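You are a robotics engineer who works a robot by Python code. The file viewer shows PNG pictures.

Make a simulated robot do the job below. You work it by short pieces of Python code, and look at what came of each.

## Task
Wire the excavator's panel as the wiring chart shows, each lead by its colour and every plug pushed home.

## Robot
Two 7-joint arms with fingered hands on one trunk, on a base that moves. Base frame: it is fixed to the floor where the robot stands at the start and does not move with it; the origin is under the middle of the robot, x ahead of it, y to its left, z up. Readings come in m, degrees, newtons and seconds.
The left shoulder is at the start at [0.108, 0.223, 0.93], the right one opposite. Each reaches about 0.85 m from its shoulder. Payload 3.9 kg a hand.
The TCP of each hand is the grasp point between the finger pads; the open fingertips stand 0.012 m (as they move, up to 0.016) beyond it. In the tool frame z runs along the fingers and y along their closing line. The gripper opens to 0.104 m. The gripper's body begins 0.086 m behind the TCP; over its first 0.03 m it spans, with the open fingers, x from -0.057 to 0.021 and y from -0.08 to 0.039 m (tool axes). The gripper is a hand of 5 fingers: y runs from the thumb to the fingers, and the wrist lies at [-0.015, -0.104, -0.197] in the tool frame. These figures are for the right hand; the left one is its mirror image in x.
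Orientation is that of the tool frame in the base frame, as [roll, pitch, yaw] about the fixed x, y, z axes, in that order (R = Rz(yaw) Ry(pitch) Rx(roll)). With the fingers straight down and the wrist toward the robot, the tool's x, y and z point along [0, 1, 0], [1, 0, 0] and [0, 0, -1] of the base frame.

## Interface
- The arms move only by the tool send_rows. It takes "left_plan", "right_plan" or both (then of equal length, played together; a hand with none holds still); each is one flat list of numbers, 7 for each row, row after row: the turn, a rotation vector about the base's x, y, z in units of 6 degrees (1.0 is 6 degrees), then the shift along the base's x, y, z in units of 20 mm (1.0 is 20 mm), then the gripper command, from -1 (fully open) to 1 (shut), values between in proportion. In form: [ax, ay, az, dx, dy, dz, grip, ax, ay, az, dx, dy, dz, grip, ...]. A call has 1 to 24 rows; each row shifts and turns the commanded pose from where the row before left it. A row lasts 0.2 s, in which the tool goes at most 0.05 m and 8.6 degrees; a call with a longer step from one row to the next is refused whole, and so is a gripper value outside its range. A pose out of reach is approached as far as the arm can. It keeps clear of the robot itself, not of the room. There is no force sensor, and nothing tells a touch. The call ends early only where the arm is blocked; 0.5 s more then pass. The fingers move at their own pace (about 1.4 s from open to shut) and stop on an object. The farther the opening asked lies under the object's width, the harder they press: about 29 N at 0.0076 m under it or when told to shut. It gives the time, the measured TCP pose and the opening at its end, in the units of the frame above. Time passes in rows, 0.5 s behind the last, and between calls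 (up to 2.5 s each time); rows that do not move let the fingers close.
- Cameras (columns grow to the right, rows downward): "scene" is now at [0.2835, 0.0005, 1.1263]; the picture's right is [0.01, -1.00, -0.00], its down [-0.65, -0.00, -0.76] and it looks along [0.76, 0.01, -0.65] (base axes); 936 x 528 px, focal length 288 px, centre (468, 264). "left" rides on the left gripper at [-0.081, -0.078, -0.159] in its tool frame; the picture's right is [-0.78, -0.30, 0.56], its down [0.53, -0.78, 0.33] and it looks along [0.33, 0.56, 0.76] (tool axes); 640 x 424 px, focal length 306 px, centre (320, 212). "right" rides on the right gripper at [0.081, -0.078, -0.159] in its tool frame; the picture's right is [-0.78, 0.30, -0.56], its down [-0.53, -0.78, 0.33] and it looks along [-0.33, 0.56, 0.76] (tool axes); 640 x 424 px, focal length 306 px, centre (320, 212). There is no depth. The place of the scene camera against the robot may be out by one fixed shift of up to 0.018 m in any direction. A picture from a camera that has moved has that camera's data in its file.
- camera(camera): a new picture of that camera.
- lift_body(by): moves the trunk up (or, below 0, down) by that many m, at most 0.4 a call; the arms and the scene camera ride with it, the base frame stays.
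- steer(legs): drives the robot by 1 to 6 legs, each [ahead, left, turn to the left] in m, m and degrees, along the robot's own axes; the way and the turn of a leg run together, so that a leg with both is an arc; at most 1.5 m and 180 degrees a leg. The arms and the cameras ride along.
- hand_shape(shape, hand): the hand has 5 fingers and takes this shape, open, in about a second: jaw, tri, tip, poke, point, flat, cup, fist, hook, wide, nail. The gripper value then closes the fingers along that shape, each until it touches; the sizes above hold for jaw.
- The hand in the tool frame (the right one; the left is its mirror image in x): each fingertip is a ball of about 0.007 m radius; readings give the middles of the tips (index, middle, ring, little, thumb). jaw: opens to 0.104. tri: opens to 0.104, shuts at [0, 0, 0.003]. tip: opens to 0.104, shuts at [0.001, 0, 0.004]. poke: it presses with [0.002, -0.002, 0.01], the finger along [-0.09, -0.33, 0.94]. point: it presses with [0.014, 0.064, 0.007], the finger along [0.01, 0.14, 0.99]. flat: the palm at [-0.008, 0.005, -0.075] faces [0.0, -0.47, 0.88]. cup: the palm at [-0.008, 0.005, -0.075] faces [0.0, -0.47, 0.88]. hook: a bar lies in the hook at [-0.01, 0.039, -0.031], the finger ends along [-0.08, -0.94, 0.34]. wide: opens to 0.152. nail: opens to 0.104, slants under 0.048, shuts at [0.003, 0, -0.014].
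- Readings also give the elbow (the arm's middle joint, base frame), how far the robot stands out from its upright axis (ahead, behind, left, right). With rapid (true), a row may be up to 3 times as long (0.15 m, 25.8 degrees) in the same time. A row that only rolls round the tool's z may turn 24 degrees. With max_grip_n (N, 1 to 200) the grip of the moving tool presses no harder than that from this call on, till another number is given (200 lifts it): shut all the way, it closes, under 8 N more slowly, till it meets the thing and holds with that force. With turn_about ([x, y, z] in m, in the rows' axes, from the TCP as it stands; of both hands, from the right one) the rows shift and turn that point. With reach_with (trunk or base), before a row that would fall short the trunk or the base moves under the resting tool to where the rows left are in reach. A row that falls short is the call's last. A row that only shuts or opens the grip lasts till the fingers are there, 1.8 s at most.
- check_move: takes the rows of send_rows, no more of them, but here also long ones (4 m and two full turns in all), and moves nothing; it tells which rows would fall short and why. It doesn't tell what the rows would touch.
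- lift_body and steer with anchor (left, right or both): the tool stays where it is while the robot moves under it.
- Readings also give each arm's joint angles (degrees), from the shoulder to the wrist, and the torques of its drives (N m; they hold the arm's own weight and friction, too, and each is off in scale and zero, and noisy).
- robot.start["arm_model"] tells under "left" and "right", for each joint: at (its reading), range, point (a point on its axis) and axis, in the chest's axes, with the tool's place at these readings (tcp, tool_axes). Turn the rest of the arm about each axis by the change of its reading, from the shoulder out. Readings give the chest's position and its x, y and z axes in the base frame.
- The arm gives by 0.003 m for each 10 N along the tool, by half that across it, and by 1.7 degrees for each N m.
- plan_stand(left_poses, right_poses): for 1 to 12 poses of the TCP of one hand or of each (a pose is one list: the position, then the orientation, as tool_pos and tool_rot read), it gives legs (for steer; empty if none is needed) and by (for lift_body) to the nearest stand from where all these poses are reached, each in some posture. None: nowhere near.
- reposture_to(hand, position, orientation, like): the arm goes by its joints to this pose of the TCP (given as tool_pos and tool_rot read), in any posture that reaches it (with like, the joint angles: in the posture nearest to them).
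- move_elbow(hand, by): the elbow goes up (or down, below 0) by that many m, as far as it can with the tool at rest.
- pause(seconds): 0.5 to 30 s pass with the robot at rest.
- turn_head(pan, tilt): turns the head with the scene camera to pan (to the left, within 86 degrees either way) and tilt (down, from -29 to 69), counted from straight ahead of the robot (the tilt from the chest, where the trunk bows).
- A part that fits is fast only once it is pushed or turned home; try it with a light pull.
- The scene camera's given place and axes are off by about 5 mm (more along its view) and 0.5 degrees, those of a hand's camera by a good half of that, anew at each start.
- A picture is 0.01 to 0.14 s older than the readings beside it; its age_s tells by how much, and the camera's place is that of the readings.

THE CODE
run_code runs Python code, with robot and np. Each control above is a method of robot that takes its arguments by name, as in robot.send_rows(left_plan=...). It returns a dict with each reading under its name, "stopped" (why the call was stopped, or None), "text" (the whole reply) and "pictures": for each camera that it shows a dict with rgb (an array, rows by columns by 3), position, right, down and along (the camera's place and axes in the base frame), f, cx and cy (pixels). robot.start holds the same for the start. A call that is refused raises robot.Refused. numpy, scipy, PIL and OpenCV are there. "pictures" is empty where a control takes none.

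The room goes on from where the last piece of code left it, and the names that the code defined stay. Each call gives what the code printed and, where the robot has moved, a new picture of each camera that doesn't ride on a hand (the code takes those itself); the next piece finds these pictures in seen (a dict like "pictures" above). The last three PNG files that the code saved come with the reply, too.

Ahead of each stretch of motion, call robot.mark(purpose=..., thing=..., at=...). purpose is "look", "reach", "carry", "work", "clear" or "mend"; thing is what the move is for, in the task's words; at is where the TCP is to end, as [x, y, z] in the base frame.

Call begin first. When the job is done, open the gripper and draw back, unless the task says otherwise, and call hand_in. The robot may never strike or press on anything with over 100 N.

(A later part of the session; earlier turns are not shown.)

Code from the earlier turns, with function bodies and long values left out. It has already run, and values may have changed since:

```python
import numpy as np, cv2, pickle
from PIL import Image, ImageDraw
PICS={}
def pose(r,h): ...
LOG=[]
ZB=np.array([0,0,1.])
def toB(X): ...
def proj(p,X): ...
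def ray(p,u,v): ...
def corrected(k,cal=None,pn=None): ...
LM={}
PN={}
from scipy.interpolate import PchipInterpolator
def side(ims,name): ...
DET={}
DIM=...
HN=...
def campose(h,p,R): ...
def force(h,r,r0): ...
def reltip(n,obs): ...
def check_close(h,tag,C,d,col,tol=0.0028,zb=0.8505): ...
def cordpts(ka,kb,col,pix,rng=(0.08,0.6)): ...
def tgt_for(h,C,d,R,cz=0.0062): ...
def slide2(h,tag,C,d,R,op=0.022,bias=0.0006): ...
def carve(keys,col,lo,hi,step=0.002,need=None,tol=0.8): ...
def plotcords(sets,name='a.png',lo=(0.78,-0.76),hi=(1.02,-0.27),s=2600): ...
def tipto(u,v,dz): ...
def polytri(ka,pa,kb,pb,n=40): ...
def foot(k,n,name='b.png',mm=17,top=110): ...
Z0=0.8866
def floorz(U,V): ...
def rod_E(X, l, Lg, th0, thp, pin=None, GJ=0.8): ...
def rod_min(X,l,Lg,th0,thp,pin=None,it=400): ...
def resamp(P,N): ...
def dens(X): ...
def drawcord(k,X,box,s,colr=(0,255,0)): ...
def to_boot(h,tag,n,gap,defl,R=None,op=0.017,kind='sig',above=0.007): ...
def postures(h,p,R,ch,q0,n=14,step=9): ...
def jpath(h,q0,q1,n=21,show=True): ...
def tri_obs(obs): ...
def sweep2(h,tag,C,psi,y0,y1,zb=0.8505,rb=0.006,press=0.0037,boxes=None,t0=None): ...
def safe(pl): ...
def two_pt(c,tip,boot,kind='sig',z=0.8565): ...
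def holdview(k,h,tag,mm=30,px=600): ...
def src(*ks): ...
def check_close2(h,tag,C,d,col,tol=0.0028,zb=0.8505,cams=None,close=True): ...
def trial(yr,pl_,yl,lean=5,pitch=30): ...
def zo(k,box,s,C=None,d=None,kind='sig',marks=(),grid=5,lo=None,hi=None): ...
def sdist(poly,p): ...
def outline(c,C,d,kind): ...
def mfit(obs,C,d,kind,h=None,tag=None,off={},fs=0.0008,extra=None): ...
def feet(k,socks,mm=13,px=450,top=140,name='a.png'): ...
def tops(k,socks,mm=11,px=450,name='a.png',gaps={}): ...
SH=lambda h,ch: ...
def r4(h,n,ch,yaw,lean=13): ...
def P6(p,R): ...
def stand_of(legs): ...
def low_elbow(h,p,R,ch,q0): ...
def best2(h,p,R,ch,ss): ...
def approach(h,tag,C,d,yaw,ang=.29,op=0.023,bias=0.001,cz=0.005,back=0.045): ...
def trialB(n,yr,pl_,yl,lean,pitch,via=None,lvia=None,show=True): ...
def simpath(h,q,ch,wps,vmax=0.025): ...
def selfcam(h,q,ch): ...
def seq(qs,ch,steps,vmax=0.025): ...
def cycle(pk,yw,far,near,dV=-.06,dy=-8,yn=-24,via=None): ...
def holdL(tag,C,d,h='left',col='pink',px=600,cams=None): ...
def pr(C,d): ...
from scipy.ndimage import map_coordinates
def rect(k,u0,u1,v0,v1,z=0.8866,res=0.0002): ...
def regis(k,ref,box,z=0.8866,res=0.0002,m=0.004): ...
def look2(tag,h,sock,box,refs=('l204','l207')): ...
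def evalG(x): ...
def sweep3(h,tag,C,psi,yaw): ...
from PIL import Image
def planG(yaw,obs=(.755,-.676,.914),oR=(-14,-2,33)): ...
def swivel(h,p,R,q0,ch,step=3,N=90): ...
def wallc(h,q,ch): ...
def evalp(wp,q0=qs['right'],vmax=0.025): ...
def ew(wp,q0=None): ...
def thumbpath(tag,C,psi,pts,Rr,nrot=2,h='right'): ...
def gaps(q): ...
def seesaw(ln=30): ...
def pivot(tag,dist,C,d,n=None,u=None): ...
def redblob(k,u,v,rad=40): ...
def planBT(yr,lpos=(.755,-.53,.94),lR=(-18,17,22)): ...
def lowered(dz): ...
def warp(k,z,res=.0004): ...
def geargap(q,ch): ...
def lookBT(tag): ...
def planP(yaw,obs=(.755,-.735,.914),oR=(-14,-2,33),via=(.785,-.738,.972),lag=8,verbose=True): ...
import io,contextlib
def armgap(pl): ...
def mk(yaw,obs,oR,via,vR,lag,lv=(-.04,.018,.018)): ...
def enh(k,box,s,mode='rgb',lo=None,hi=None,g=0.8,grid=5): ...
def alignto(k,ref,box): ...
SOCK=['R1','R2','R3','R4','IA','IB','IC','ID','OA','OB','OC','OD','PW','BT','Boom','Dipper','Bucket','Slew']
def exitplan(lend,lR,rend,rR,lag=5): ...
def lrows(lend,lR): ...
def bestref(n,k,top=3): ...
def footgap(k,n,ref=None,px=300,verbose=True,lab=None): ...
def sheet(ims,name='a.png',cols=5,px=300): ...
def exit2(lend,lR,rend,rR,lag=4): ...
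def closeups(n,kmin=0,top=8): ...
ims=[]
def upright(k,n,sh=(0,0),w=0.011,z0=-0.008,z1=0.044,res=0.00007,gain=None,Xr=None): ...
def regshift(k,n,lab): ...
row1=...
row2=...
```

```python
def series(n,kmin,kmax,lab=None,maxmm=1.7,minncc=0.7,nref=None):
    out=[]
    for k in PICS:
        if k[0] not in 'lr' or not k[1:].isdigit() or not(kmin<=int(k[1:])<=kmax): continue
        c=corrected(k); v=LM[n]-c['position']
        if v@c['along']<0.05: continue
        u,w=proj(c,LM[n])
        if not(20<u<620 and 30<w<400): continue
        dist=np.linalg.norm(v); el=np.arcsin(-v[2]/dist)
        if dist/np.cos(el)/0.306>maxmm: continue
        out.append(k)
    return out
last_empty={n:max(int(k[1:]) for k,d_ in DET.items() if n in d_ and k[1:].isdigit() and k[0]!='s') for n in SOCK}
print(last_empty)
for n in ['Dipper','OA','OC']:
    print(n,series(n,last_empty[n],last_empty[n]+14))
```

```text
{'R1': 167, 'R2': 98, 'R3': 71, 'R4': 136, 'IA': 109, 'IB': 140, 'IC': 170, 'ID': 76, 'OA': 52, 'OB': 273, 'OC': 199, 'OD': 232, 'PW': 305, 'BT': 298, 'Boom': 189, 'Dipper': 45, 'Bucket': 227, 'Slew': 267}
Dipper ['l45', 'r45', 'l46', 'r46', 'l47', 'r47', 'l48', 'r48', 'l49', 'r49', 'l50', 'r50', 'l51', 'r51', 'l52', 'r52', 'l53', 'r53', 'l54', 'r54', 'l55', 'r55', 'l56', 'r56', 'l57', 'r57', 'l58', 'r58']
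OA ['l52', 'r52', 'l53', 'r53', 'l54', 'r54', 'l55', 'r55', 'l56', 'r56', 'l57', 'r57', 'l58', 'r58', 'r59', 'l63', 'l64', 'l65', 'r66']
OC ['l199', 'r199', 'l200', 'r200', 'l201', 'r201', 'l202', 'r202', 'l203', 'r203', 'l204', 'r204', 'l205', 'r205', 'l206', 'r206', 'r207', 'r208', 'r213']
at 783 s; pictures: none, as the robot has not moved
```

```python
def strip(n,ks,name,lab=None,gain=None):
    ims=[]
    for k in ks:
        try: sh=regshift(k,n,lab)
        except Exception as e: sh=(0,0); print(k,'fail')
        if max(abs(sh[0]),abs(sh[1]))>3: sh=(0,0)
        ims.append(upright(k,n,sh,w=0.0095,res=0.00009,gain=gain))
    side(ims,name)
strip('OC',['r201','r202','r203','r204','r205','r206','r207','r208'],'a.png',(-0.036,-0.016),120)
strip('Dipper',['r46','r47','r48','r49','r50','r51','r52','r58'],'b.png',None,220)
strip('Dipper',['l46','l47','l48','l49','l50','l51','l52','l58'],'c.png',None,220)
```

```text
OC r201 ref r199 ncc 0.99 shift [0.125 0.125] gap mm 2.3 mm/px 1.0
OC r202 ref r199 ncc 1.00 shift [0.125 0.125] gap mm 0.1 mm/px 1.0
OC r203 ref r199 ncc 1.00 shift [0.25  0.125] gap mm 0.4 mm/px 1.0
OC r204 ref r199 ncc 1.00 shift [0.125 0.125] gap mm 1.8 mm/px 1.0
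OC r205 ref r199 ncc 1.00 shift [0.25  0.125] gap mm 1.2 mm/px 1.0
OC r206 ref r199 ncc 0.99 shift [-0.125 -0.125] gap mm 0.1 mm/px 1.0
OC r207 ref r198 ncc 1.00 shift [0.125 0.125] gap mm 0.7 mm/px 1.0
OC r208 ref r198 ncc 0.99 shift [0.125 0.125] gap mm 0.7 mm/px 1.0
Dipper r46 ref l44 ncc 0.90 shift [-0.375  0.25 ] gap mm 5.1 mm/px 1.4
Dipper r47 ref l44 ncc 0.91 shift [ 1.25 -2.75] gap mm 4.9 mm/px 1.3
Dipper r48 ref l44 ncc 0.91 shift [-0.5    0.375] gap mm 2.0 mm/px 1.3
Dipper r49 ref l44 ncc 0.91 shift [-0.25  0.25] gap mm 0.3 mm/px 1.2
Dipper r50 ref l44 ncc 0.91 shift [-0.375  0.125] gap mm 0.7 mm/px 1.2
Dipper r51 ref l44 ncc 0.91 shift [ 3.375 -1.875] gap mm 0.7 mm/px 1.2
Dipper r52 ref l42 ncc 0.93 shift [0.125 0.125] gap mm 1.2 mm/px 1.1
Dipper r58 ref l42 ncc 0.93 shift [0.125 0.125] gap mm 1.2 mm/px 1.1
Dipper l46 ref l45 ncc 0.97 shift [ 0.25 -0.25] gap mm 2.0 mm/px 1.5
Dipper l47 ref l45 ncc 0.96 shift [ 0.25 -0.25] gap mm 4.9 mm/px 1.5
Dipper l48 ref l45 ncc 0.96 shift [-0.125  0.25 ] gap mm 1.5 mm/px 1.5
Dipper l49 ref l44 ncc 0.89 shift [-0.125  0.25 ] gap mm 0.5 mm/px 1.5
Dipper l50 ref l45 ncc 0.91 shift [-0.25   0.125] gap mm 0.6 mm/px 1.5
Dipper l51 ref l45 ncc 0.92 shift [-0.25  0.25] gap mm 1.0 mm/px 1.5
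Dipper l52 ref l42 ncc 0.83 shift [-0.25  -0.375] gap mm 0.9 mm/px 1.3
Dipper l58 ref l42 ncc 0.83 shift [ 0.25  -0.375] gap mm 1.0 mm/px 1.3
at 783 s; pictures: a.png, b.png, c.png
```

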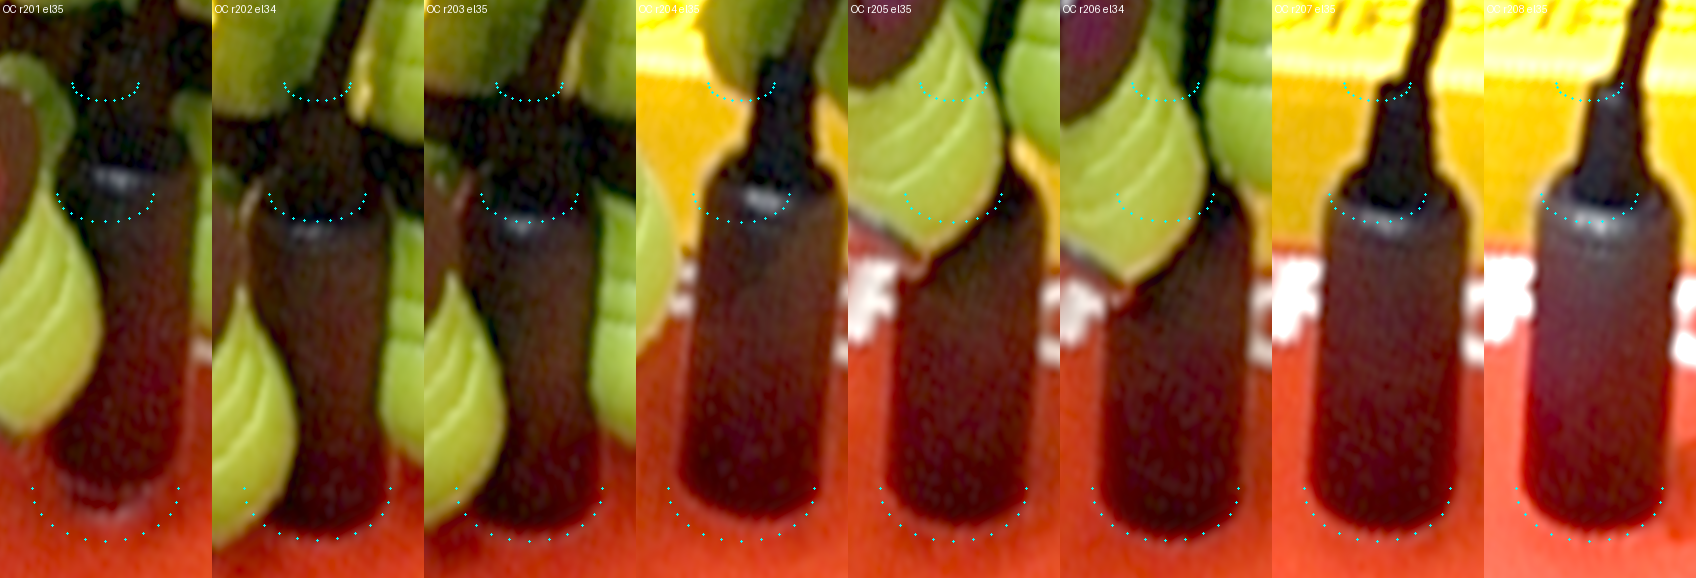

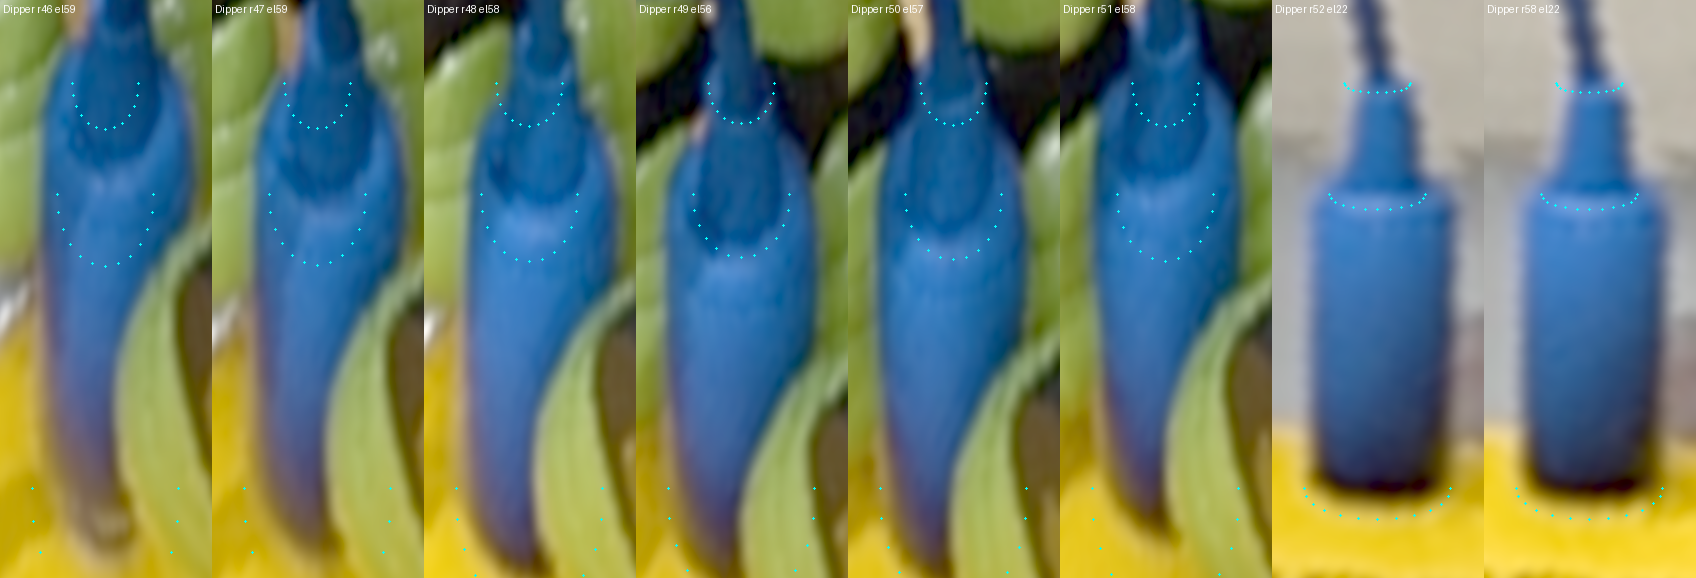

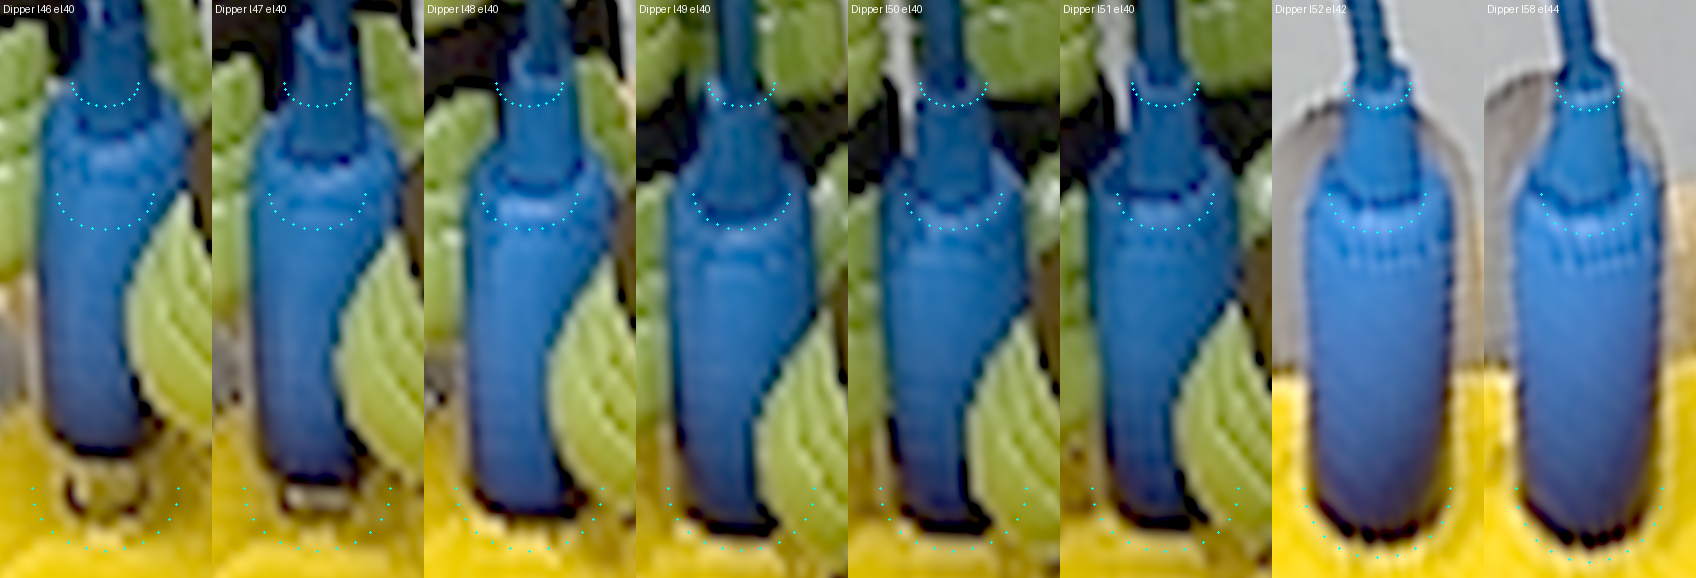

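```python
def logat(tag):
    t=PICS['l'+str(tag)]['state']['taken']; t=t if np.isscalar(t) else t
    return t
print(logat(49), LOG[0].keys())
def lg(tag):
    import re
    t=logat(tag); t=float(t) if not isinstance(t,(str,dict,list)) else t
    return t
print([type(logat(49))], len(LOG), [l['t'] for l in LOG[:5]])
for n,ks in [('PW',['r307','r308','r309','r310','r311']),('BT',['l300','l301','l302','l303','r305','r311'])]:
    for k in ks: footgap(k,n,ref={'PW':'r305','BT':'l297' if k[0]=='l' else 'r236'}[n])
```

```text
dict_keys(['stopped', 't', 'left_tool_pos', 'left_tool_rot', 'left_opening', 'left_shape', 'left_fingertips', 'left_joint angles', 'left_joint torques', 'left_elbow', 'right_tool_pos', 'right_tool_rot', 'right_opening', 'right_shape', 'right_fingertips', 'right_joint angles', 'right_joint torques', 'right_elbow', 'trunk travel left (down, up)', 'robot x, y, heading', 'stands out', 'chest position', 'chest axes', 'head pan, tilt'])
[<class 'str'>] 326 [6.7, 8.2, 15.9, 18.5, 19.9]
PW r307 ref r305 ncc 0.99 shift [ 1.375 -2.25 ] gap mm -0.3 mm/px 0.9
PW r308 ref r305 ncc 0.99 shift [ 1.875 -1.5  ] gap mm -0.5 mm/px 0.9
PW r309 ref r305 ncc 0.99 shift [ 1.375 -1.375] gap mm -0.7 mm/px 0.9
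PW r310 ref r305 ncc 0.99 shift [ 1.25 -1.5 ] gap mm -0.6 mm/px 0.9
PW r311 ref r305 ncc 0.98 shift [ 1.375 -1.5  ] gap mm -0.4 mm/px 0.9
BT l300 ref l297 ncc 0.92 shift [-0.25  -0.375] gap mm -0.0 mm/px 1.4
BT l301 ref l297 ncc 0.96 shift [-0.375 -1.375] gap mm -0.0 mm/px 1.4
BT l302 ref l297 ncc 0.96 shift [ 0.75  -0.375] gap mm -0.3 mm/px 1.4
BT l303 ref l297 ncc 0.96 shift [-0.25   0.375] gap mm -0.1 mm/px 1.4
BT r305 ref r236 ncc 0.99 shift [-0.125  0.625] gap mm 0.5 mm/px 0.9
BT r311 ref r236 ncc 0.99 shift [ 0.625 -0.75 ] gap mm 0.4 mm/px 0.9
at 783 s; pictures: none, as the robot has not moved
```

```python
import re
print(logat(49))
def tnum(tag):
    s=PICS['l'+str(tag)]['state']['taken']; return s
T=np.array([l['t'] for l in LOG])
def findlog(tag):
    p=np.array(PICS['l'+str(tag)]['position']); p2=np.array(PICS['r'+str(tag)]['position']); best=[]
    for i,l in enumerate(LOG):
        e=0
        for h,pp in(('left',p),('right',p2)):
            t,R=pose(l,h); e+=np.linalg.norm(campose(h,t,R)['position']-pp)
        best.append(e)
    return int(np.argmin(best)),min(best)
for name,h,tags in [('Dipper','right',range(45,53)),('OA','left',range(52,60)),('OC','left',range(199,209)),('OD','left',range(232,244)),('Boom','right',range(188,199))]:
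    print(name); ids=[(t,)+findlog(t) for t in tags if 'l'+str(t) in PICS and 'r'+str(t) in PICS]; i0=ids[0][1]; i1=ids[-1][1]
    if not 0<=i1-i0<20: print(ids); continue
    for i in range(i0,i1+1):
        l=LOG[i]; print('  ',i,l['t'],[t for t,j,e in ids if j==i],toB(pose(l,h)[0]).round(4),'open',l[h+'_opening'],'F',force(h,l,LOG[i0])[0])
```

```text
Dipper
   48 116.5 [45] [ 0.9415 -0.5574  0.9184] open 0.0053 F [0. 0. 0.]
   49 117.5 [46] [ 0.9416 -0.5577  0.9129] open 0.0053 F [-1.6 -0.1  4. ]
   50 118.6 [47] [ 0.9421 -0.557   0.909 ] open 0.0054 F [-2.  -0.4  9.7]
   51 119.5 [] [ 0.9429 -0.5584  0.9038] open 0.0035 F [-1.5 -3.6 14.1]
   52 120.3 [] [ 0.9386 -0.558   0.8972] open 0.0041 F [-4.1 -2.3 14.9]
   53 121.2 [] [ 0.9386 -0.5558  0.898 ] open 0.0029 F [-9.7  0.9  1.5]
   54 121.9 [48, 49, 50, 51] [ 0.9371 -0.5562  0.8983] open 0.0024 F [ 0.7  0.6 -5.3]
   55 125.7 [52] [ 0.8322 -0.6251  0.9269] open 0.0261 F [34.5  9.5 -3.5]
OA
   55 125.7 [52] [ 0.8354 -0.4923  0.9222] open 0.0038 F [0. 0. 0.]
   56 127.0 [53] [ 0.8336 -0.4911  0.9132] open 0.0038 F [-0.1  1.2  2. ]
   57 128.1 [54] [ 0.8304 -0.4939  0.9085] open 0.003 F [-1.3  0.  14.6]
   58 128.9 [55] [ 0.8291 -0.4935  0.9041] open 0.0035 F [-1.2 -3.2 13.7]
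   59 132.4 [56] [ 0.8354 -0.4937  0.9279] open 0.0002 F [1.  0.4 0.6]
   60 134.4 [57, 58] [ 0.8371 -0.4906  0.922 ] open 0.0002 F [ 4.   1.6 19.9]
   61 135.6 [] [ 0.8358 -0.4932  0.924 ] open 0.0002 F [ 3.1  0.7 -6.3]
   62 139.7 [59] [ 0.6507 -0.2532  1.0137] open 0.0354 F [-0.8 -0.2  3. ]
OC
   213 531.3 [199] [ 0.8369 -0.556   0.9241] open 0.0025 F [0. 0. 0.]
   214 536.6 [200] [ 0.8345 -0.554   0.9127] open 0.0009 F [-1.7  4.1  4.3]
   215 537.8 [201] [ 0.8341 -0.5538  0.9091] open 0.0007 F [-1.3  1.4 11.4]
   216 538.8 [202, 203] [ 0.8322 -0.5544  0.899 ] open 0.0001 F [-3.9  2.6 13.6]
   217 539.9 [] [ 0.8321 -0.5528  0.8999] open 0.0001 F [-3.2  1.  -2.2]
   218 541.2 [204] [ 0.8336 -0.5552  0.9201] open 0.0245 F [-3.7  4.2 -3.2]
   219 542.7 [205] [ 0.8366 -0.5597  0.9243] open 0.0003 F [-1.3  2.9  0.3]
   220 544.1 [206] [ 0.8364 -0.5592  0.924 ] open 0.0003 F [ 0.9  6.8 22.4]
   221 545.9 [] [ 0.822  -0.5437  0.9992] open 0.0215 F [-1.2  0.5 -0.6]
   222 548.1 [207] [ 0.8241 -0.543   0.9982] open 0.0205 F [-1.4  0.9  0.2]
   223 552.3 [208] [ 0.622  -0.262   0.8885] open 0.0223 F [ 6.6 -4.1  4.2]
OD
   247 613.5 [232] [ 0.8309 -0.5902  0.9223] open 0.0075 F [0. 0. 0.]
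   248 615.3 [233, 234] [ 0.8317 -0.5921  0.9082] open 0.0078 F [-1.6  3.   5. ]
   249 616.4 [] [ 0.8308 -0.5898  0.9073] open 0.0078 F [ 0.4 -1.1  2.5]
   250 617.5 [235] [ 0.8307 -0.5919  0.9011] open 0.0079 F [1.2 0.  9.1]
   251 618.9 [237] [ 0.8336 -0.588   0.9244] open 0.0213 F [-2.9  0.5 -2.8]
   252 621.0 [] [ 0.8361 -0.5883  0.9281] open 0.0 F [-0.1  1.1  1.6]
   253 622.8 [236, 238, 239] [ 0.8333 -0.5886  0.9192] open 0.0007 F [-1.   2.7 17.1]
   254 623.6 [] [ 0.8312 -0.5863  0.9196] open 0.0008 F [-1.1  2.  22. ]
   255 625.2 [] [ 0.8337 -0.586   0.9216] open 0.0 F [-3.4  0.8 -1.4]
   256 627.5 [241] [ 0.8234 -0.5621  1.0055] open 0.0239 F [-3.3  1.5  1.1]
   257 633.0 [242] [0.7148 0.0591 0.8895] open 0.0223 F [19.1 -9.1 -3.1]
Boom
   198 491.4 [188] [ 0.7034 -0.4775  1.1434] open 0.0047 F [0. 0. 0.]
   199 492.7 [] [ 0.7036 -0.4776  1.1433] open 0.0047 F [-0.4 -0.7 -0.6]
   200 497.7 [189] [ 0.943  -0.4807  0.9216] open 0.0047 F [ 13.   -0.9 -12.9]
   201 502.9 [190] [ 0.9412 -0.479   0.9138] open 0.0049 F [ 9.  -2.4 -8.3]
   202 508.3 [191] [ 0.9406 -0.4806  0.901 ] open 0.0051 F [12.1 -1.6  0.8]
   203 509.5 [192] [ 0.9411 -0.4809  0.9025] open 0.0046 F [ 12.6  -0.2 -15. ]
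   204 510.7 [194] [ 0.9408 -0.4819  0.9235] open 0.0219 F [  9.3  -2.  -12.6]
   205 512.4 [193] [ 0.941  -0.4825  0.924 ] open 0.0006 F [  9.9  -2.1 -12.1]
   206 513.8 [] [ 0.9433 -0.4817  0.9208] open 0.0001 F [11.4 -3.4  7.7]
   207 515.8 [] [ 0.8974 -0.5109  1.009 ] open 0.0247 F [ 8.8 -1.5 -9.1]
   208 516.7 [] [ 0.8975 -0.5113  1.0088] open 0.0247 F [ 13.5  -0.9 -10.2]
   209 518.5 [195, 196] [ 0.7563 -0.5887  0.9363] open 0.0259 F [ 41.2   7.5 -11.9]
   210 520.1 [197] [ 0.7566 -0.5888  0.9364] open 0.0259 F [ 44.    8.6 -12.5]
   211 520.8 [] [ 0.7565 -0.5882  0.936 ] open 0.0259 F [ 41.5   6.6 -10.9]
   212 522.6 [198] [ 0.7565 -0.6935  0.9356] open 0.0259 F [ 44.7  -1.4 -11.5]
at 783 s; pictures: none, as the robot has not moved
```

```python
def strip2(pairs,name):
    ims=[]
    for k,n in pairs:
        try: sh=regshift(k,n,(-0.036,-0.014) if n[0] in 'OI' else None)
        except Exception as e: sh=(0,0); print(k,'fail')
        if max(abs(sh[0]),abs(sh[1]))>4.5: sh=(0,0)
        im=upright(k,n,sh,w=0.0095,res=0.00008,z0=-0.014,z1=0.05,gain=130 if n=='OC' else 220); dr=ImageDraw.Draw(im)
        for z in range(20,42,2): y=(0.05-z*1e-3)/0.00008; dr.line([(0,y),(8,y)],fill=(255,255,255)); dr.text((10,y-5),str(z),fill=(255,255,255))
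        ims.append(im)
    side(ims,name)
strip2([('l311','OB'),('l311','OC'),('l311','OD'),('l312','OA'),('l312','OB'),('l312','OC'),('l312','OD')],'a.png')
strip2([('r297','OC'),('r297','OD'),('r304','Dipper'),('r304','Bucket'),('r304','Slew'),('r311','Dipper'),('r311','Bucket')],'b.png')
```

```text
OB l311 ref l236 ncc 1.00 shift [-1.375  0.375] gap mm -0.6 mm/px 2.4
OC l311 ref l52 ncc 0.99 shift [-1.25   0.375] gap mm 1.4 mm/px 2.6
OD l311 ref r83 ncc 0.98 shift [-0.75  0.5 ] gap mm 1.3 mm/px 2.7
OA l312 ref l48 ncc 0.99 shift [0.875 0.875] gap mm 0.9 mm/px 2.1
OB l312 ref l177 ncc 0.99 shift [1.25 1.  ] gap mm 0.6 mm/px 2.1
OC l312 ref l79 ncc 0.99 shift [1.25  0.875] gap mm 1.4 mm/px 2.1
OD l312 ref l78 ncc 0.99 shift [1.375 0.875] gap mm 0.5 mm/px 2.1
OC r297 ref r77 ncc 0.99 shift [-0.25  0.75] gap mm 1.2 mm/px 1.6
OD r297 ref r77 ncc 0.99 shift [0.25 0.75] gap mm 1.4 mm/px 1.7
Dipper r304 ref l42 ncc 0.52 shift [ 1.75  -2.375] gap mm 0.9 mm/px 1.3
Bucket r304 ref l203 ncc 0.96 shift [ 0.75 -2.25] gap mm -0.1 mm/px 1.3
Slew r304 ref r124 ncc 0.81 shift [ 0.375 -2.25 ] gap mm 0.2 mm/px 1.3
Dipper r311 ref l42 ncc 0.29 shift [1. 0.] gap mm 0.9 mm/px 1.1
Bucket r311 ref r52 ncc 0.74 shift [ 0.25  -0.625] gap mm -0.1 mm/px 1.1
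at 783 s; pictures: a.png, b.png
```

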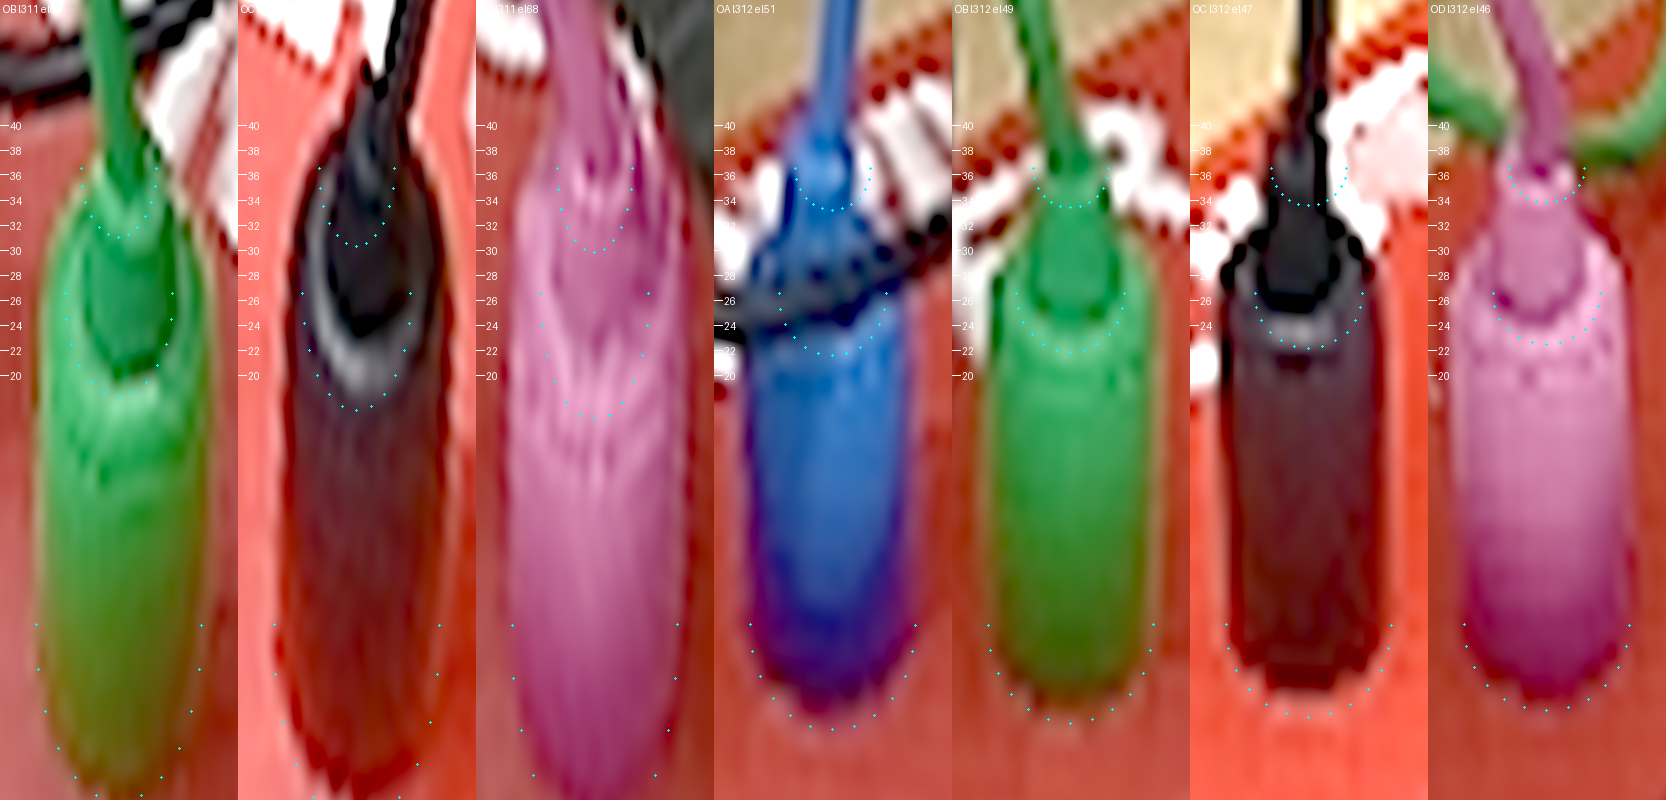

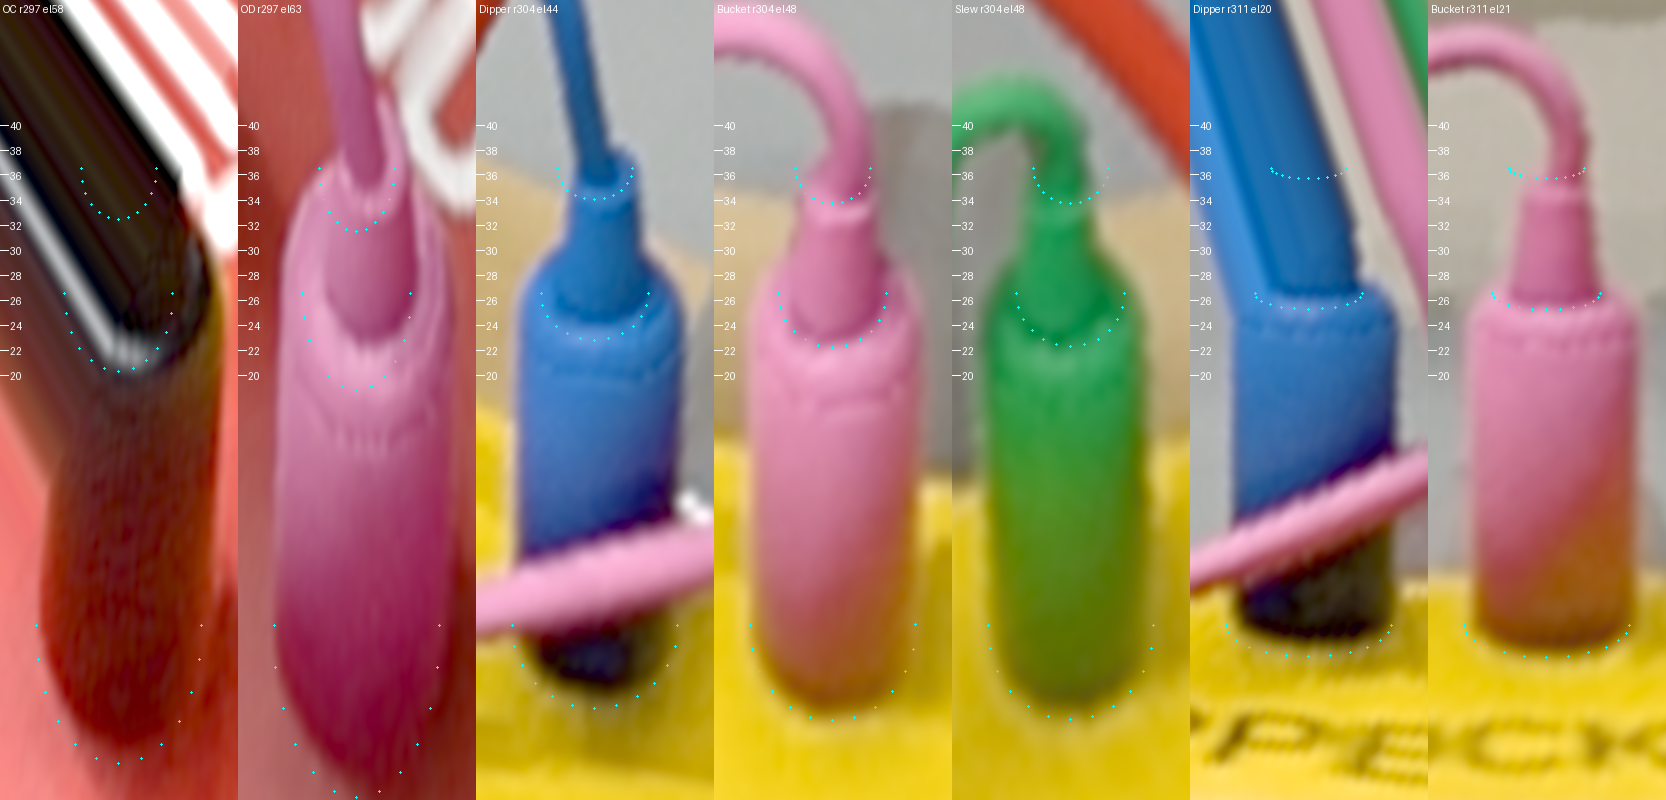

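```python
def fg(k,n,ref,lab=None):
    buf=io.StringIO()
    try:
        with contextlib.redirect_stdout(buf): footgap(k,n,ref=ref,lab=lab)
        t=buf.getvalue(); return float(re.search(r'gap mm (\S+)',t).group(1)),float(re.search(r'ncc (\S+)',t).group(1))
    except Exception as e: return None,0
for n in ['OA','OB','OC','OD','IA','IB','IC','ID']:
    e=last_empty[n]; ref='r%d'%e if n in DET.get('r%d'%e,{}) else bestref(n,'r312',1)[0][0]
    ks=[k for k in series(n,e+1,e+10,maxmm=1.35) if k[0]==ref[0]]+[k for k in ['r230','r274','r278','r287','r293','r312'] if k in series(n,e+11,400,maxmm=1.5)]
    print(n,ref,[(k,g) for k in ks for g,c_ in [fg(k,n,ref,(-0.036,-0.015))] if c_>0.93])
```

```text
OA r52 [('r53', 2.0), ('r54', 1.6), ('r55', -2.0), ('r56', 4.7), ('r57', -0.0), ('r58', -0.0), ('r59', 0.9), ('r287', 0.6), ('r312', 0.8)]
OB r273 [('r274', 1.5), ('r275', 1.7), ('r276', 1.8), ('r277', -0.1), ('r278', 0.2), ('r287', 0.6), ('r312', 0.5)]
OC r199 [('r200', 2.3), ('r201', 2.3), ('r202', 0.1), ('r203', 0.4), ('r204', 1.8), ('r205', 1.2), ('r206', 0.1), ('r207', 0.5), ('r208', 0.6), ('r274', 0.9), ('r278', 1.1), ('r293', 1.2), ('r312', 1.2)]
OD r232 [('r233', 1.9), ('r234', 4.7), ('r235', 0.6), ('r236', 4.7), ('r237', 4.7), ('r238', -0.0), ('r239', -0.1), ('r240', 0.4), ('r241', 0.4), ('r242', -0.0), ('r274', 0.3), ('r278', 0.3), ('r293', 0.4)]
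IA r109 [('r110', 2.1), ('r111', 4.2), ('r112', 4.3), ('r113', -0.1), ('r114', -0.0), ('r115', 0.4), ('r287', 0.1), ('r293', 0.3)]
IB r140 [('r141', 3.6), ('r142', 0.4), ('r143', 0.4), ('r146', 1.0), ('r147', 0.8), ('r148', 0.7), ('r149', 0.8), ('r150', 0.6), ('r293', 0.5), ('r312', 0.6)]
IC r170 [('r171', 4.0), ('r172', -0.9), ('r173', -0.0), ('r174', 2.2), ('r175', 1.5), ('r176', 0.2), ('r177', -0.2), ('r178', 0.1), ('r180', -0.0), ('r287', 0.4), ('r293', 0.4), ('r312', 0.2)]
ID r76 [('r85', 0.6), ('r86', 0.6), ('r287', 0.1), ('r312', 0.1)]
at 783 s; pictures: none, as the robot has not moved
```

```python
print({(h,l[h+'_shape']) for l in LOG for h in('left','right')})
for h in('left','right'):
    seen_=set()
    for l in LOG:
        if l[h+'_shape'] not in seen_: seen_.add(l[h+'_shape']); print(h,l[h+'_shape'],l[h+'_opening'],l[h+'_fingertips'])
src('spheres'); print(HN)
def lab_(k,box,s):
    im=Image.fromarray(PICS[k]['rgb']).crop(box).resize((int((box[2]-box[0])*s),int((box[3]-box[1])*s)),Image.BICUBIC); im=Image.fromarray((255*(np.array(im)/255.)**0.75).astype(np.uint8)); dr=ImageDraw.Draw(im)
    for u in range(box[0],box[2]):
        if u%20==0: dr.line([((u-box[0])*s,0),((u-box[0])*s,8)],fill=(0,255,255)); dr.text(((u-box[0])*s+2,8),str(u),fill=(0,255,255))
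    for v in range(box[1],box[3]):
        if v%20==0: dr.line([(0,(v-box[1])*s),(8,(v-box[1])*s)],fill=(0,255,255)); dr.text((10,(v-box[1])*s-5),str(v),fill=(0,255,255))
    return im
lab_('l312',(380,60,640,240),6).save('a.png'); lab_('r312',(150,40,390,240),6).save('b.png')
```

```text
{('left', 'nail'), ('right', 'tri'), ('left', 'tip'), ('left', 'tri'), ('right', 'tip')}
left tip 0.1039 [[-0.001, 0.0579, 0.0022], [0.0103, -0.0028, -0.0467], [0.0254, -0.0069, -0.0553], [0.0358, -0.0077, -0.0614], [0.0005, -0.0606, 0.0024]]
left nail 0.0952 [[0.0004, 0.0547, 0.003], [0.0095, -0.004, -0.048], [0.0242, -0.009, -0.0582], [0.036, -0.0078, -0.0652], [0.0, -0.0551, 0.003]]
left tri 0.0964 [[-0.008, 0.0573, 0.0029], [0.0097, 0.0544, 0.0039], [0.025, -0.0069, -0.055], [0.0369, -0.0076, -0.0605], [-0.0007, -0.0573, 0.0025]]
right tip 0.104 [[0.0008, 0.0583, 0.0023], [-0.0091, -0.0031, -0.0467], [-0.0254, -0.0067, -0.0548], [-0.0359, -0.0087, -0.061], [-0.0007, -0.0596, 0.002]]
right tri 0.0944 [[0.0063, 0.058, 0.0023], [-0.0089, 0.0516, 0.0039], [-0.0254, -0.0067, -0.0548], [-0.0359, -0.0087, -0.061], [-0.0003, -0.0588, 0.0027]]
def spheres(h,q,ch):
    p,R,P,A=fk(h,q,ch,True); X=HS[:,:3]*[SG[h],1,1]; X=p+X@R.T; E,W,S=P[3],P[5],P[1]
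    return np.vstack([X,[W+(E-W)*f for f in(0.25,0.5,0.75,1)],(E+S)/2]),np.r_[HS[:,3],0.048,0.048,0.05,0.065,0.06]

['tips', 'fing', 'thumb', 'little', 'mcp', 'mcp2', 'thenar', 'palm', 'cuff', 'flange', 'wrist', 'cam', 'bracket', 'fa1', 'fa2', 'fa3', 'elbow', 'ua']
at 783 s; pictures: a.png, b.png
```

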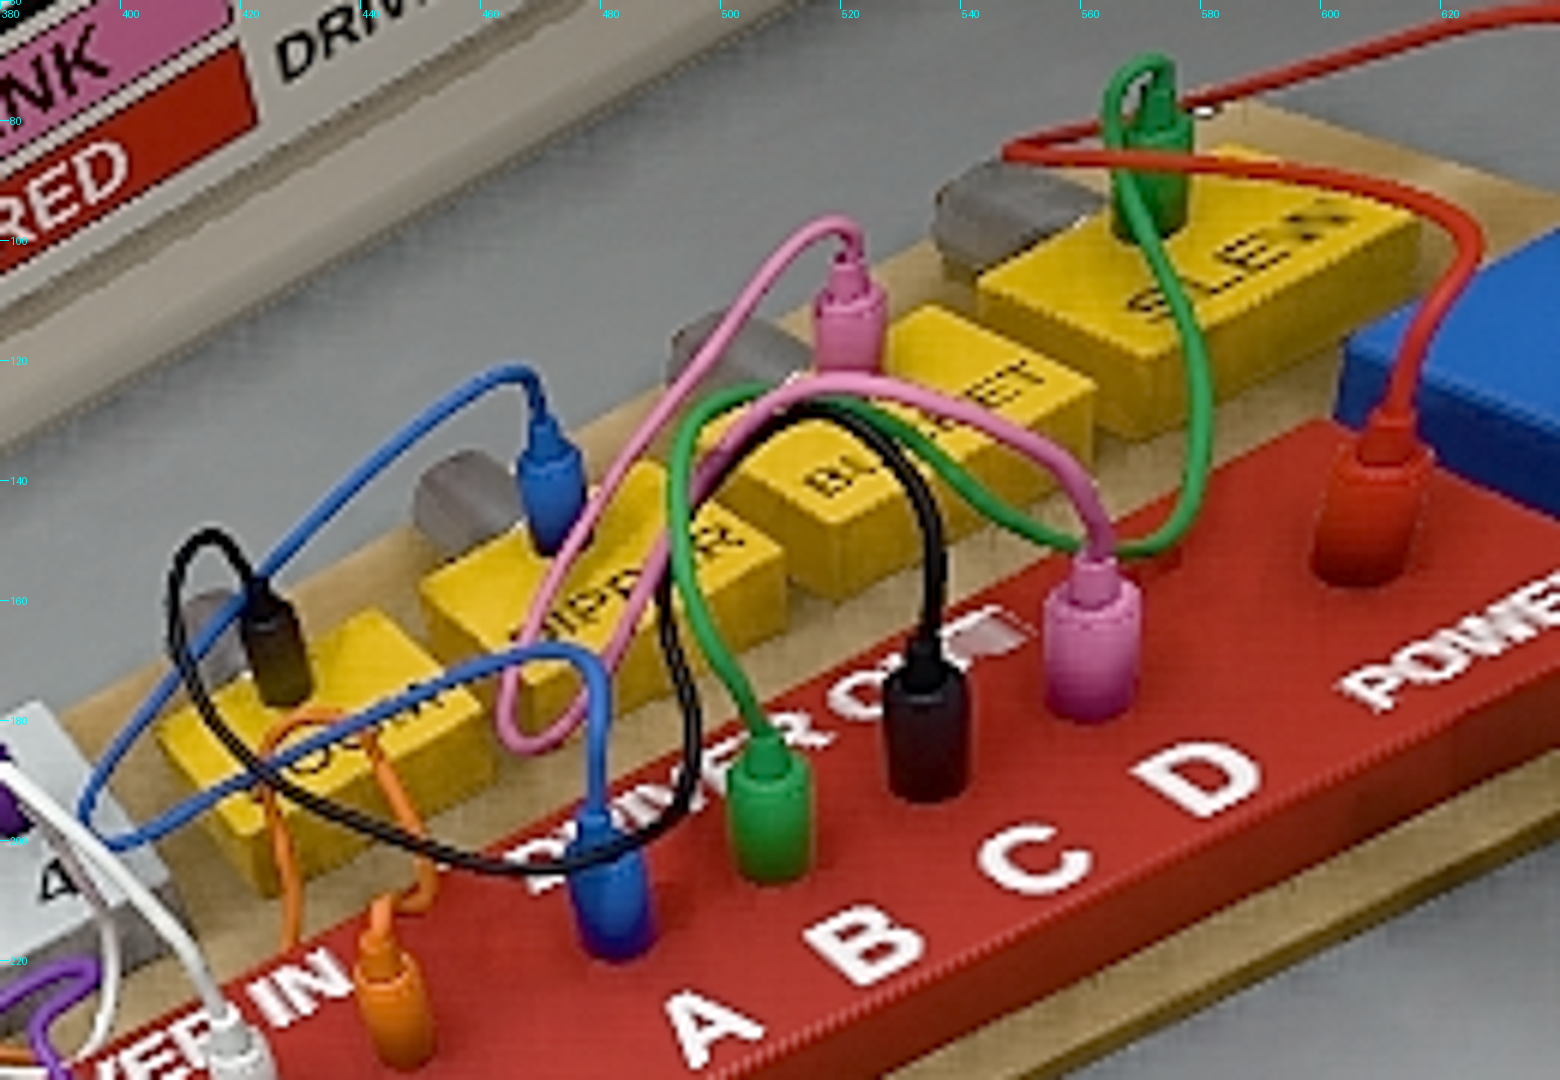

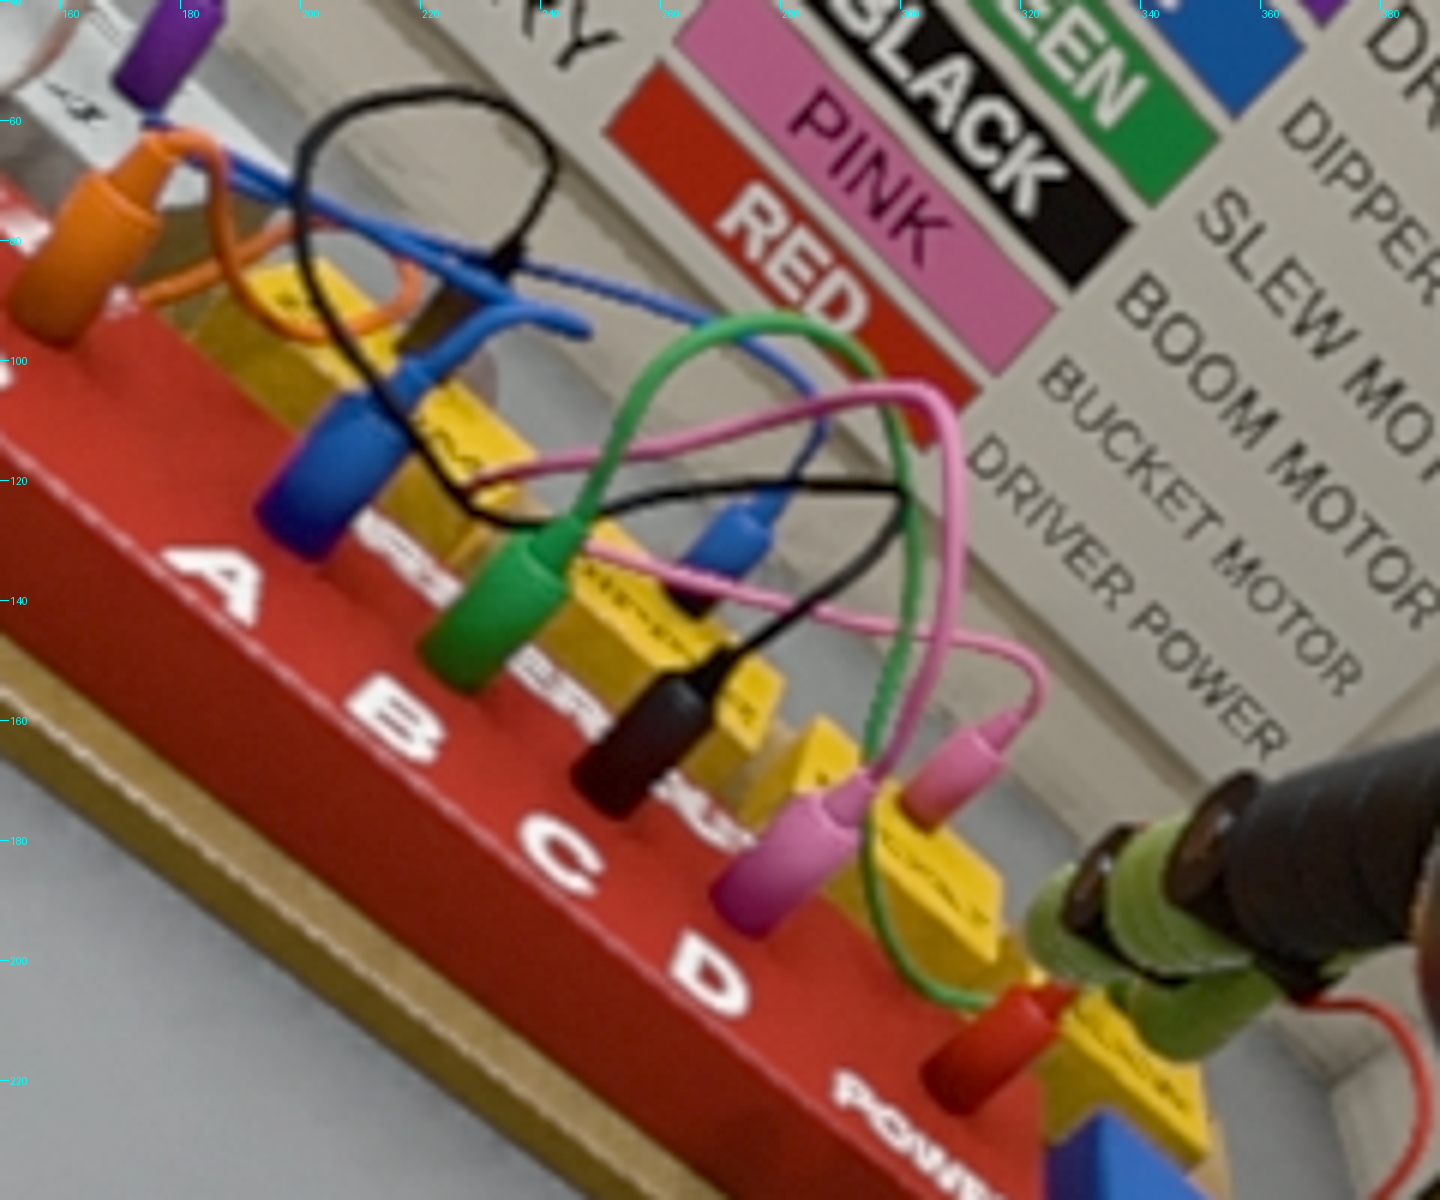

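```python
LPs={'black':[(930,650),(935,570),(925,500),(880,435),(820,407),(770,425),(710,480),(670,560),(670,650),(692,730),(685,800),(640,845),(540,868),(420,845),(300,795),(220,725),(178,640),(182,565),(210,535),(240,560),(256,585)],
'green':[(765,740),(735,685),(690,605),(675,510),(690,425),(750,392),(830,400),(910,445),(990,505),(1070,543),(1150,548),(1190,510),(1203,420),(1185,310),(1135,215),(1110,130),(1125,75),(1155,60),(1162,85)],
'pink':[(1100,560),(1090,500),(1040,445),(950,400),(860,380),(780,400),(715,465),(655,570),(600,680),(560,735),(525,745),(505,715),(525,640),(580,530),(660,410),(740,305),(805,235),(840,222),(853,260)],
'blue':[(597,810),(600,730),(595,680),(555,650),(470,672),(350,725),(230,790),(120,845),(87,820),(125,745),(200,645),(300,540),(400,440),(480,385),(520,372),(538,410)]}
RPs={'black':[(722,660),(800,605),(870,545),(903,505),(890,488),(790,483),(690,492),(600,515),(530,525),(480,512),(430,455),(370,375),(320,295),(300,220),(310,145),(370,103),(450,92),(520,115),(552,165),(535,210),(512,245)],
'green':[(570,520),(600,470),(635,400),(690,342),(770,320),(850,350),(893,420),(912,520),(908,630),(880,730),(868,830),(880,920),(925,980),(990,1003),(1060,1000),(1130,985)],
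'pink':[(868,780),(915,705),(945,600),(955,490),(945,420),(905,390),(820,405),(680,445),(540,468),(470,490),(500,520),(590,548),(700,585),(830,617),(960,640),(1020,655),(1040,685),(1015,720)],
'blue':[(415,372),(460,338),(510,313),(560,322),(585,332),(520,300),(400,245),(280,195),(200,150),(150,120),(220,160),(350,215),(520,265),(660,310),(760,350),(812,395),(818,435),(790,480)]}
PN['l312']=np.zeros(6); PN['r312']=np.zeros(6)
cl,cr=corrected('l312'),corrected('r312')
def dens(P,n=140):
    P=np.array(P,float); s=np.r_[0,np.cumsum(np.linalg.norm(np.diff(P,axis=0),axis=1))]; return PchipInterpolator(s,P)(np.linspace(0,s[-1],n))
def rays(c,P):
    D=np.array([ray(c,u,v)[1] for u,v in P]); return D/np.linalg.norm(D,axis=1,keepdims=True)
CORD={}
for col in LPs:
    a=dens(LPs[col])/6+[380,60]-[1.0,0.8]; b=dens(RPs[col])/6+[150,40]-[-0.5,0.25]
    if col=='green': a=a[:100]
    A,Bv=rays(cl,a),rays(cr,b); w=cr['position']-cl['position']; N=np.cross(A[:,None],Bv[None]); nn=np.linalg.norm(N,axis=2); E=np.abs(N@w)/nn
    s=np.einsum('ijk,ijk->ij',np.cross(w,Bv)[None].repeat(len(A),0),N)/nn**2; X=cl['position']+A[:,None]*s[...,None]
    Dm=np.full(E.shape,np.inf); Dm[0,0]=0; bk={}
    for i in range(len(A)):
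        for j in range(len(Bv)):
            if i==j==0: continue
            o=[(Dm[i-di,j-dj]+E[i,j]*1000*(di+dj)/2+(np.linalg.norm(X[i,j]-X[i-di,j-dj])*1000)**2*0.03,(i-di,j-dj)) for di,dj in((1,0),(0,1),(1,1)) if i>=di and j>=dj]
            Dm[i,j],bk[i,j]=min(o)
    ij=(len(A)-1,len(Bv)-1); P=[ij]
    while ij!=(0,0): ij=bk[ij]; P.append(ij)
    P=P[::-1]; Q=np.array([X[p] for p in P]); CORD[col]=Q; print(col,'res mm',np.mean([E[p] for p in P])*1000,'len',np.linalg.norm(np.diff(Q[::6],axis=0),axis=1).sum().round(3)); print(toB(Q[::len(Q)//16]).round(3).tolist())
def plot3(extra=None,name='a.png'):
    o=Image.new('RGB',(1500,800),'white'); dr=ImageDraw.Draw(o); s=2600
    top=lambda b:((-.40-b[1])*s,(1.02-b[0])*s); sd=lambda b:(850+(b[0]-.76)*s,(1.1-b[2])*s)
    for n in SOCK:
        b=toB(LM[n]); x,y=top(b); r_=.0066*s; dr.ellipse([x-r_,y-r_,x+r_,y+r_],outline='gray'); dr.text((x-10,y+20),n,fill='black')
        x,y=sd(b); dr.rectangle([x-r_,y-.0265*s,x+r_,y],outline='gray')
    for col,Q in CORD.items():
        Bq=toB(Q); cc={'pink':'hotpink'}.get(col,col); dr.line([top(b) for b in Bq],fill=cc,width=5); dr.line([sd(b) for b in Bq],fill=cc,width=5)
        for b in Bq[::18]: dr.text(top(b),'%d'%round((b[2]-Z0)*1000),fill='black')
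    if extra is not None:
        for x_,r_ in zip(*extra):
            b=toB(x_)
            for f in(top,sd): x,y=f(b); dr.ellipse([x-r_*s,y-r_*s,x+r_*s,y+r_*s],outline='orange')
    o.save(name)
plot3()
```

```text
black res mm 0.5436161758609445 len 0.355
[[0.836, -0.559, 0.922], [0.838, -0.562, 0.938], [0.846, -0.564, 0.955], [0.873, -0.568, 0.953], [0.882, -0.555, 0.944], [0.882, -0.542, 0.931], [0.867, -0.53, 0.918], [0.847, -0.519, 0.91], [0.834, -0.505, 0.914], [0.833, -0.49, 0.918], [0.847, -0.475, 0.917], [0.865, -0.465, 0.918], [0.869, -0.456, 0.928], [0.899, -0.453, 0.929], [0.927, -0.457, 0.936], [0.947, -0.472, 0.941], [0.941, -0.481, 0.929]]
green res mm 1.3268147671407635 len 0.267
[[0.835, -0.526, 0.922], [0.834, -0.523, 0.935], [0.839, -0.52, 0.947], [0.848, -0.523, 0.957], [0.862, -0.532, 0.965], [0.874, -0.546, 0.966], [0.879, -0.559, 0.96], [0.881, -0.571, 0.95], [0.879, -0.578, 0.944], [0.872, -0.584, 0.935], [0.859, -0.588, 0.926], [0.853, -0.596, 0.915], [0.863, -0.609, 0.899], [0.856, -0.62, 0.893], [0.864, -0.639, 0.89], [0.883, -0.658, 0.891], [0.878, -0.652, 0.897]]
pink res mm 0.6250722139405952 len 0.375
[[0.835, -0.591, 0.923], [0.83, -0.584, 0.943], [0.822, -0.573, 0.96], [0.828, -0.569, 0.969], [0.854, -0.572, 0.963], [0.857, -0.559, 0.972], [0.867, -0.548, 0.963], [0.872, -0.538, 0.945], [0.874, -0.528, 0.928], [0.874, -0.515, 0.911], [0.891, -0.509, 0.893], [0.914, -0.522, 0.887], [0.929, -0.543, 0.892], [0.94, -0.565, 0.9], [0.944, -0.585, 0.911], [0.945, -0.603, 0.924], [0.946, -0.623, 0.931]]
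blue res mm 0.6473173488319973 len 0.325
[[0.839, -0.495, 0.923], [0.839, -0.498, 0.938], [0.86, -0.508, 0.939], [0.877, -0.498, 0.932], [0.889, -0.483, 0.924], [0.899, -0.466, 0.915], [0.908, -0.447, 0.905], [0.915, -0.428, 0.898], [0.934, -0.424, 0.892], [0.948, -0.44, 0.894], [0.954, -0.457, 0.9], [0.954, -0.475, 0.911], [0.951, -0.495, 0.922], [0.949, -0.513, 0.932], [0.946, -0.532, 0.94], [0.949, -0.551, 0.937]]
at 783 s; pictures: a.png
```

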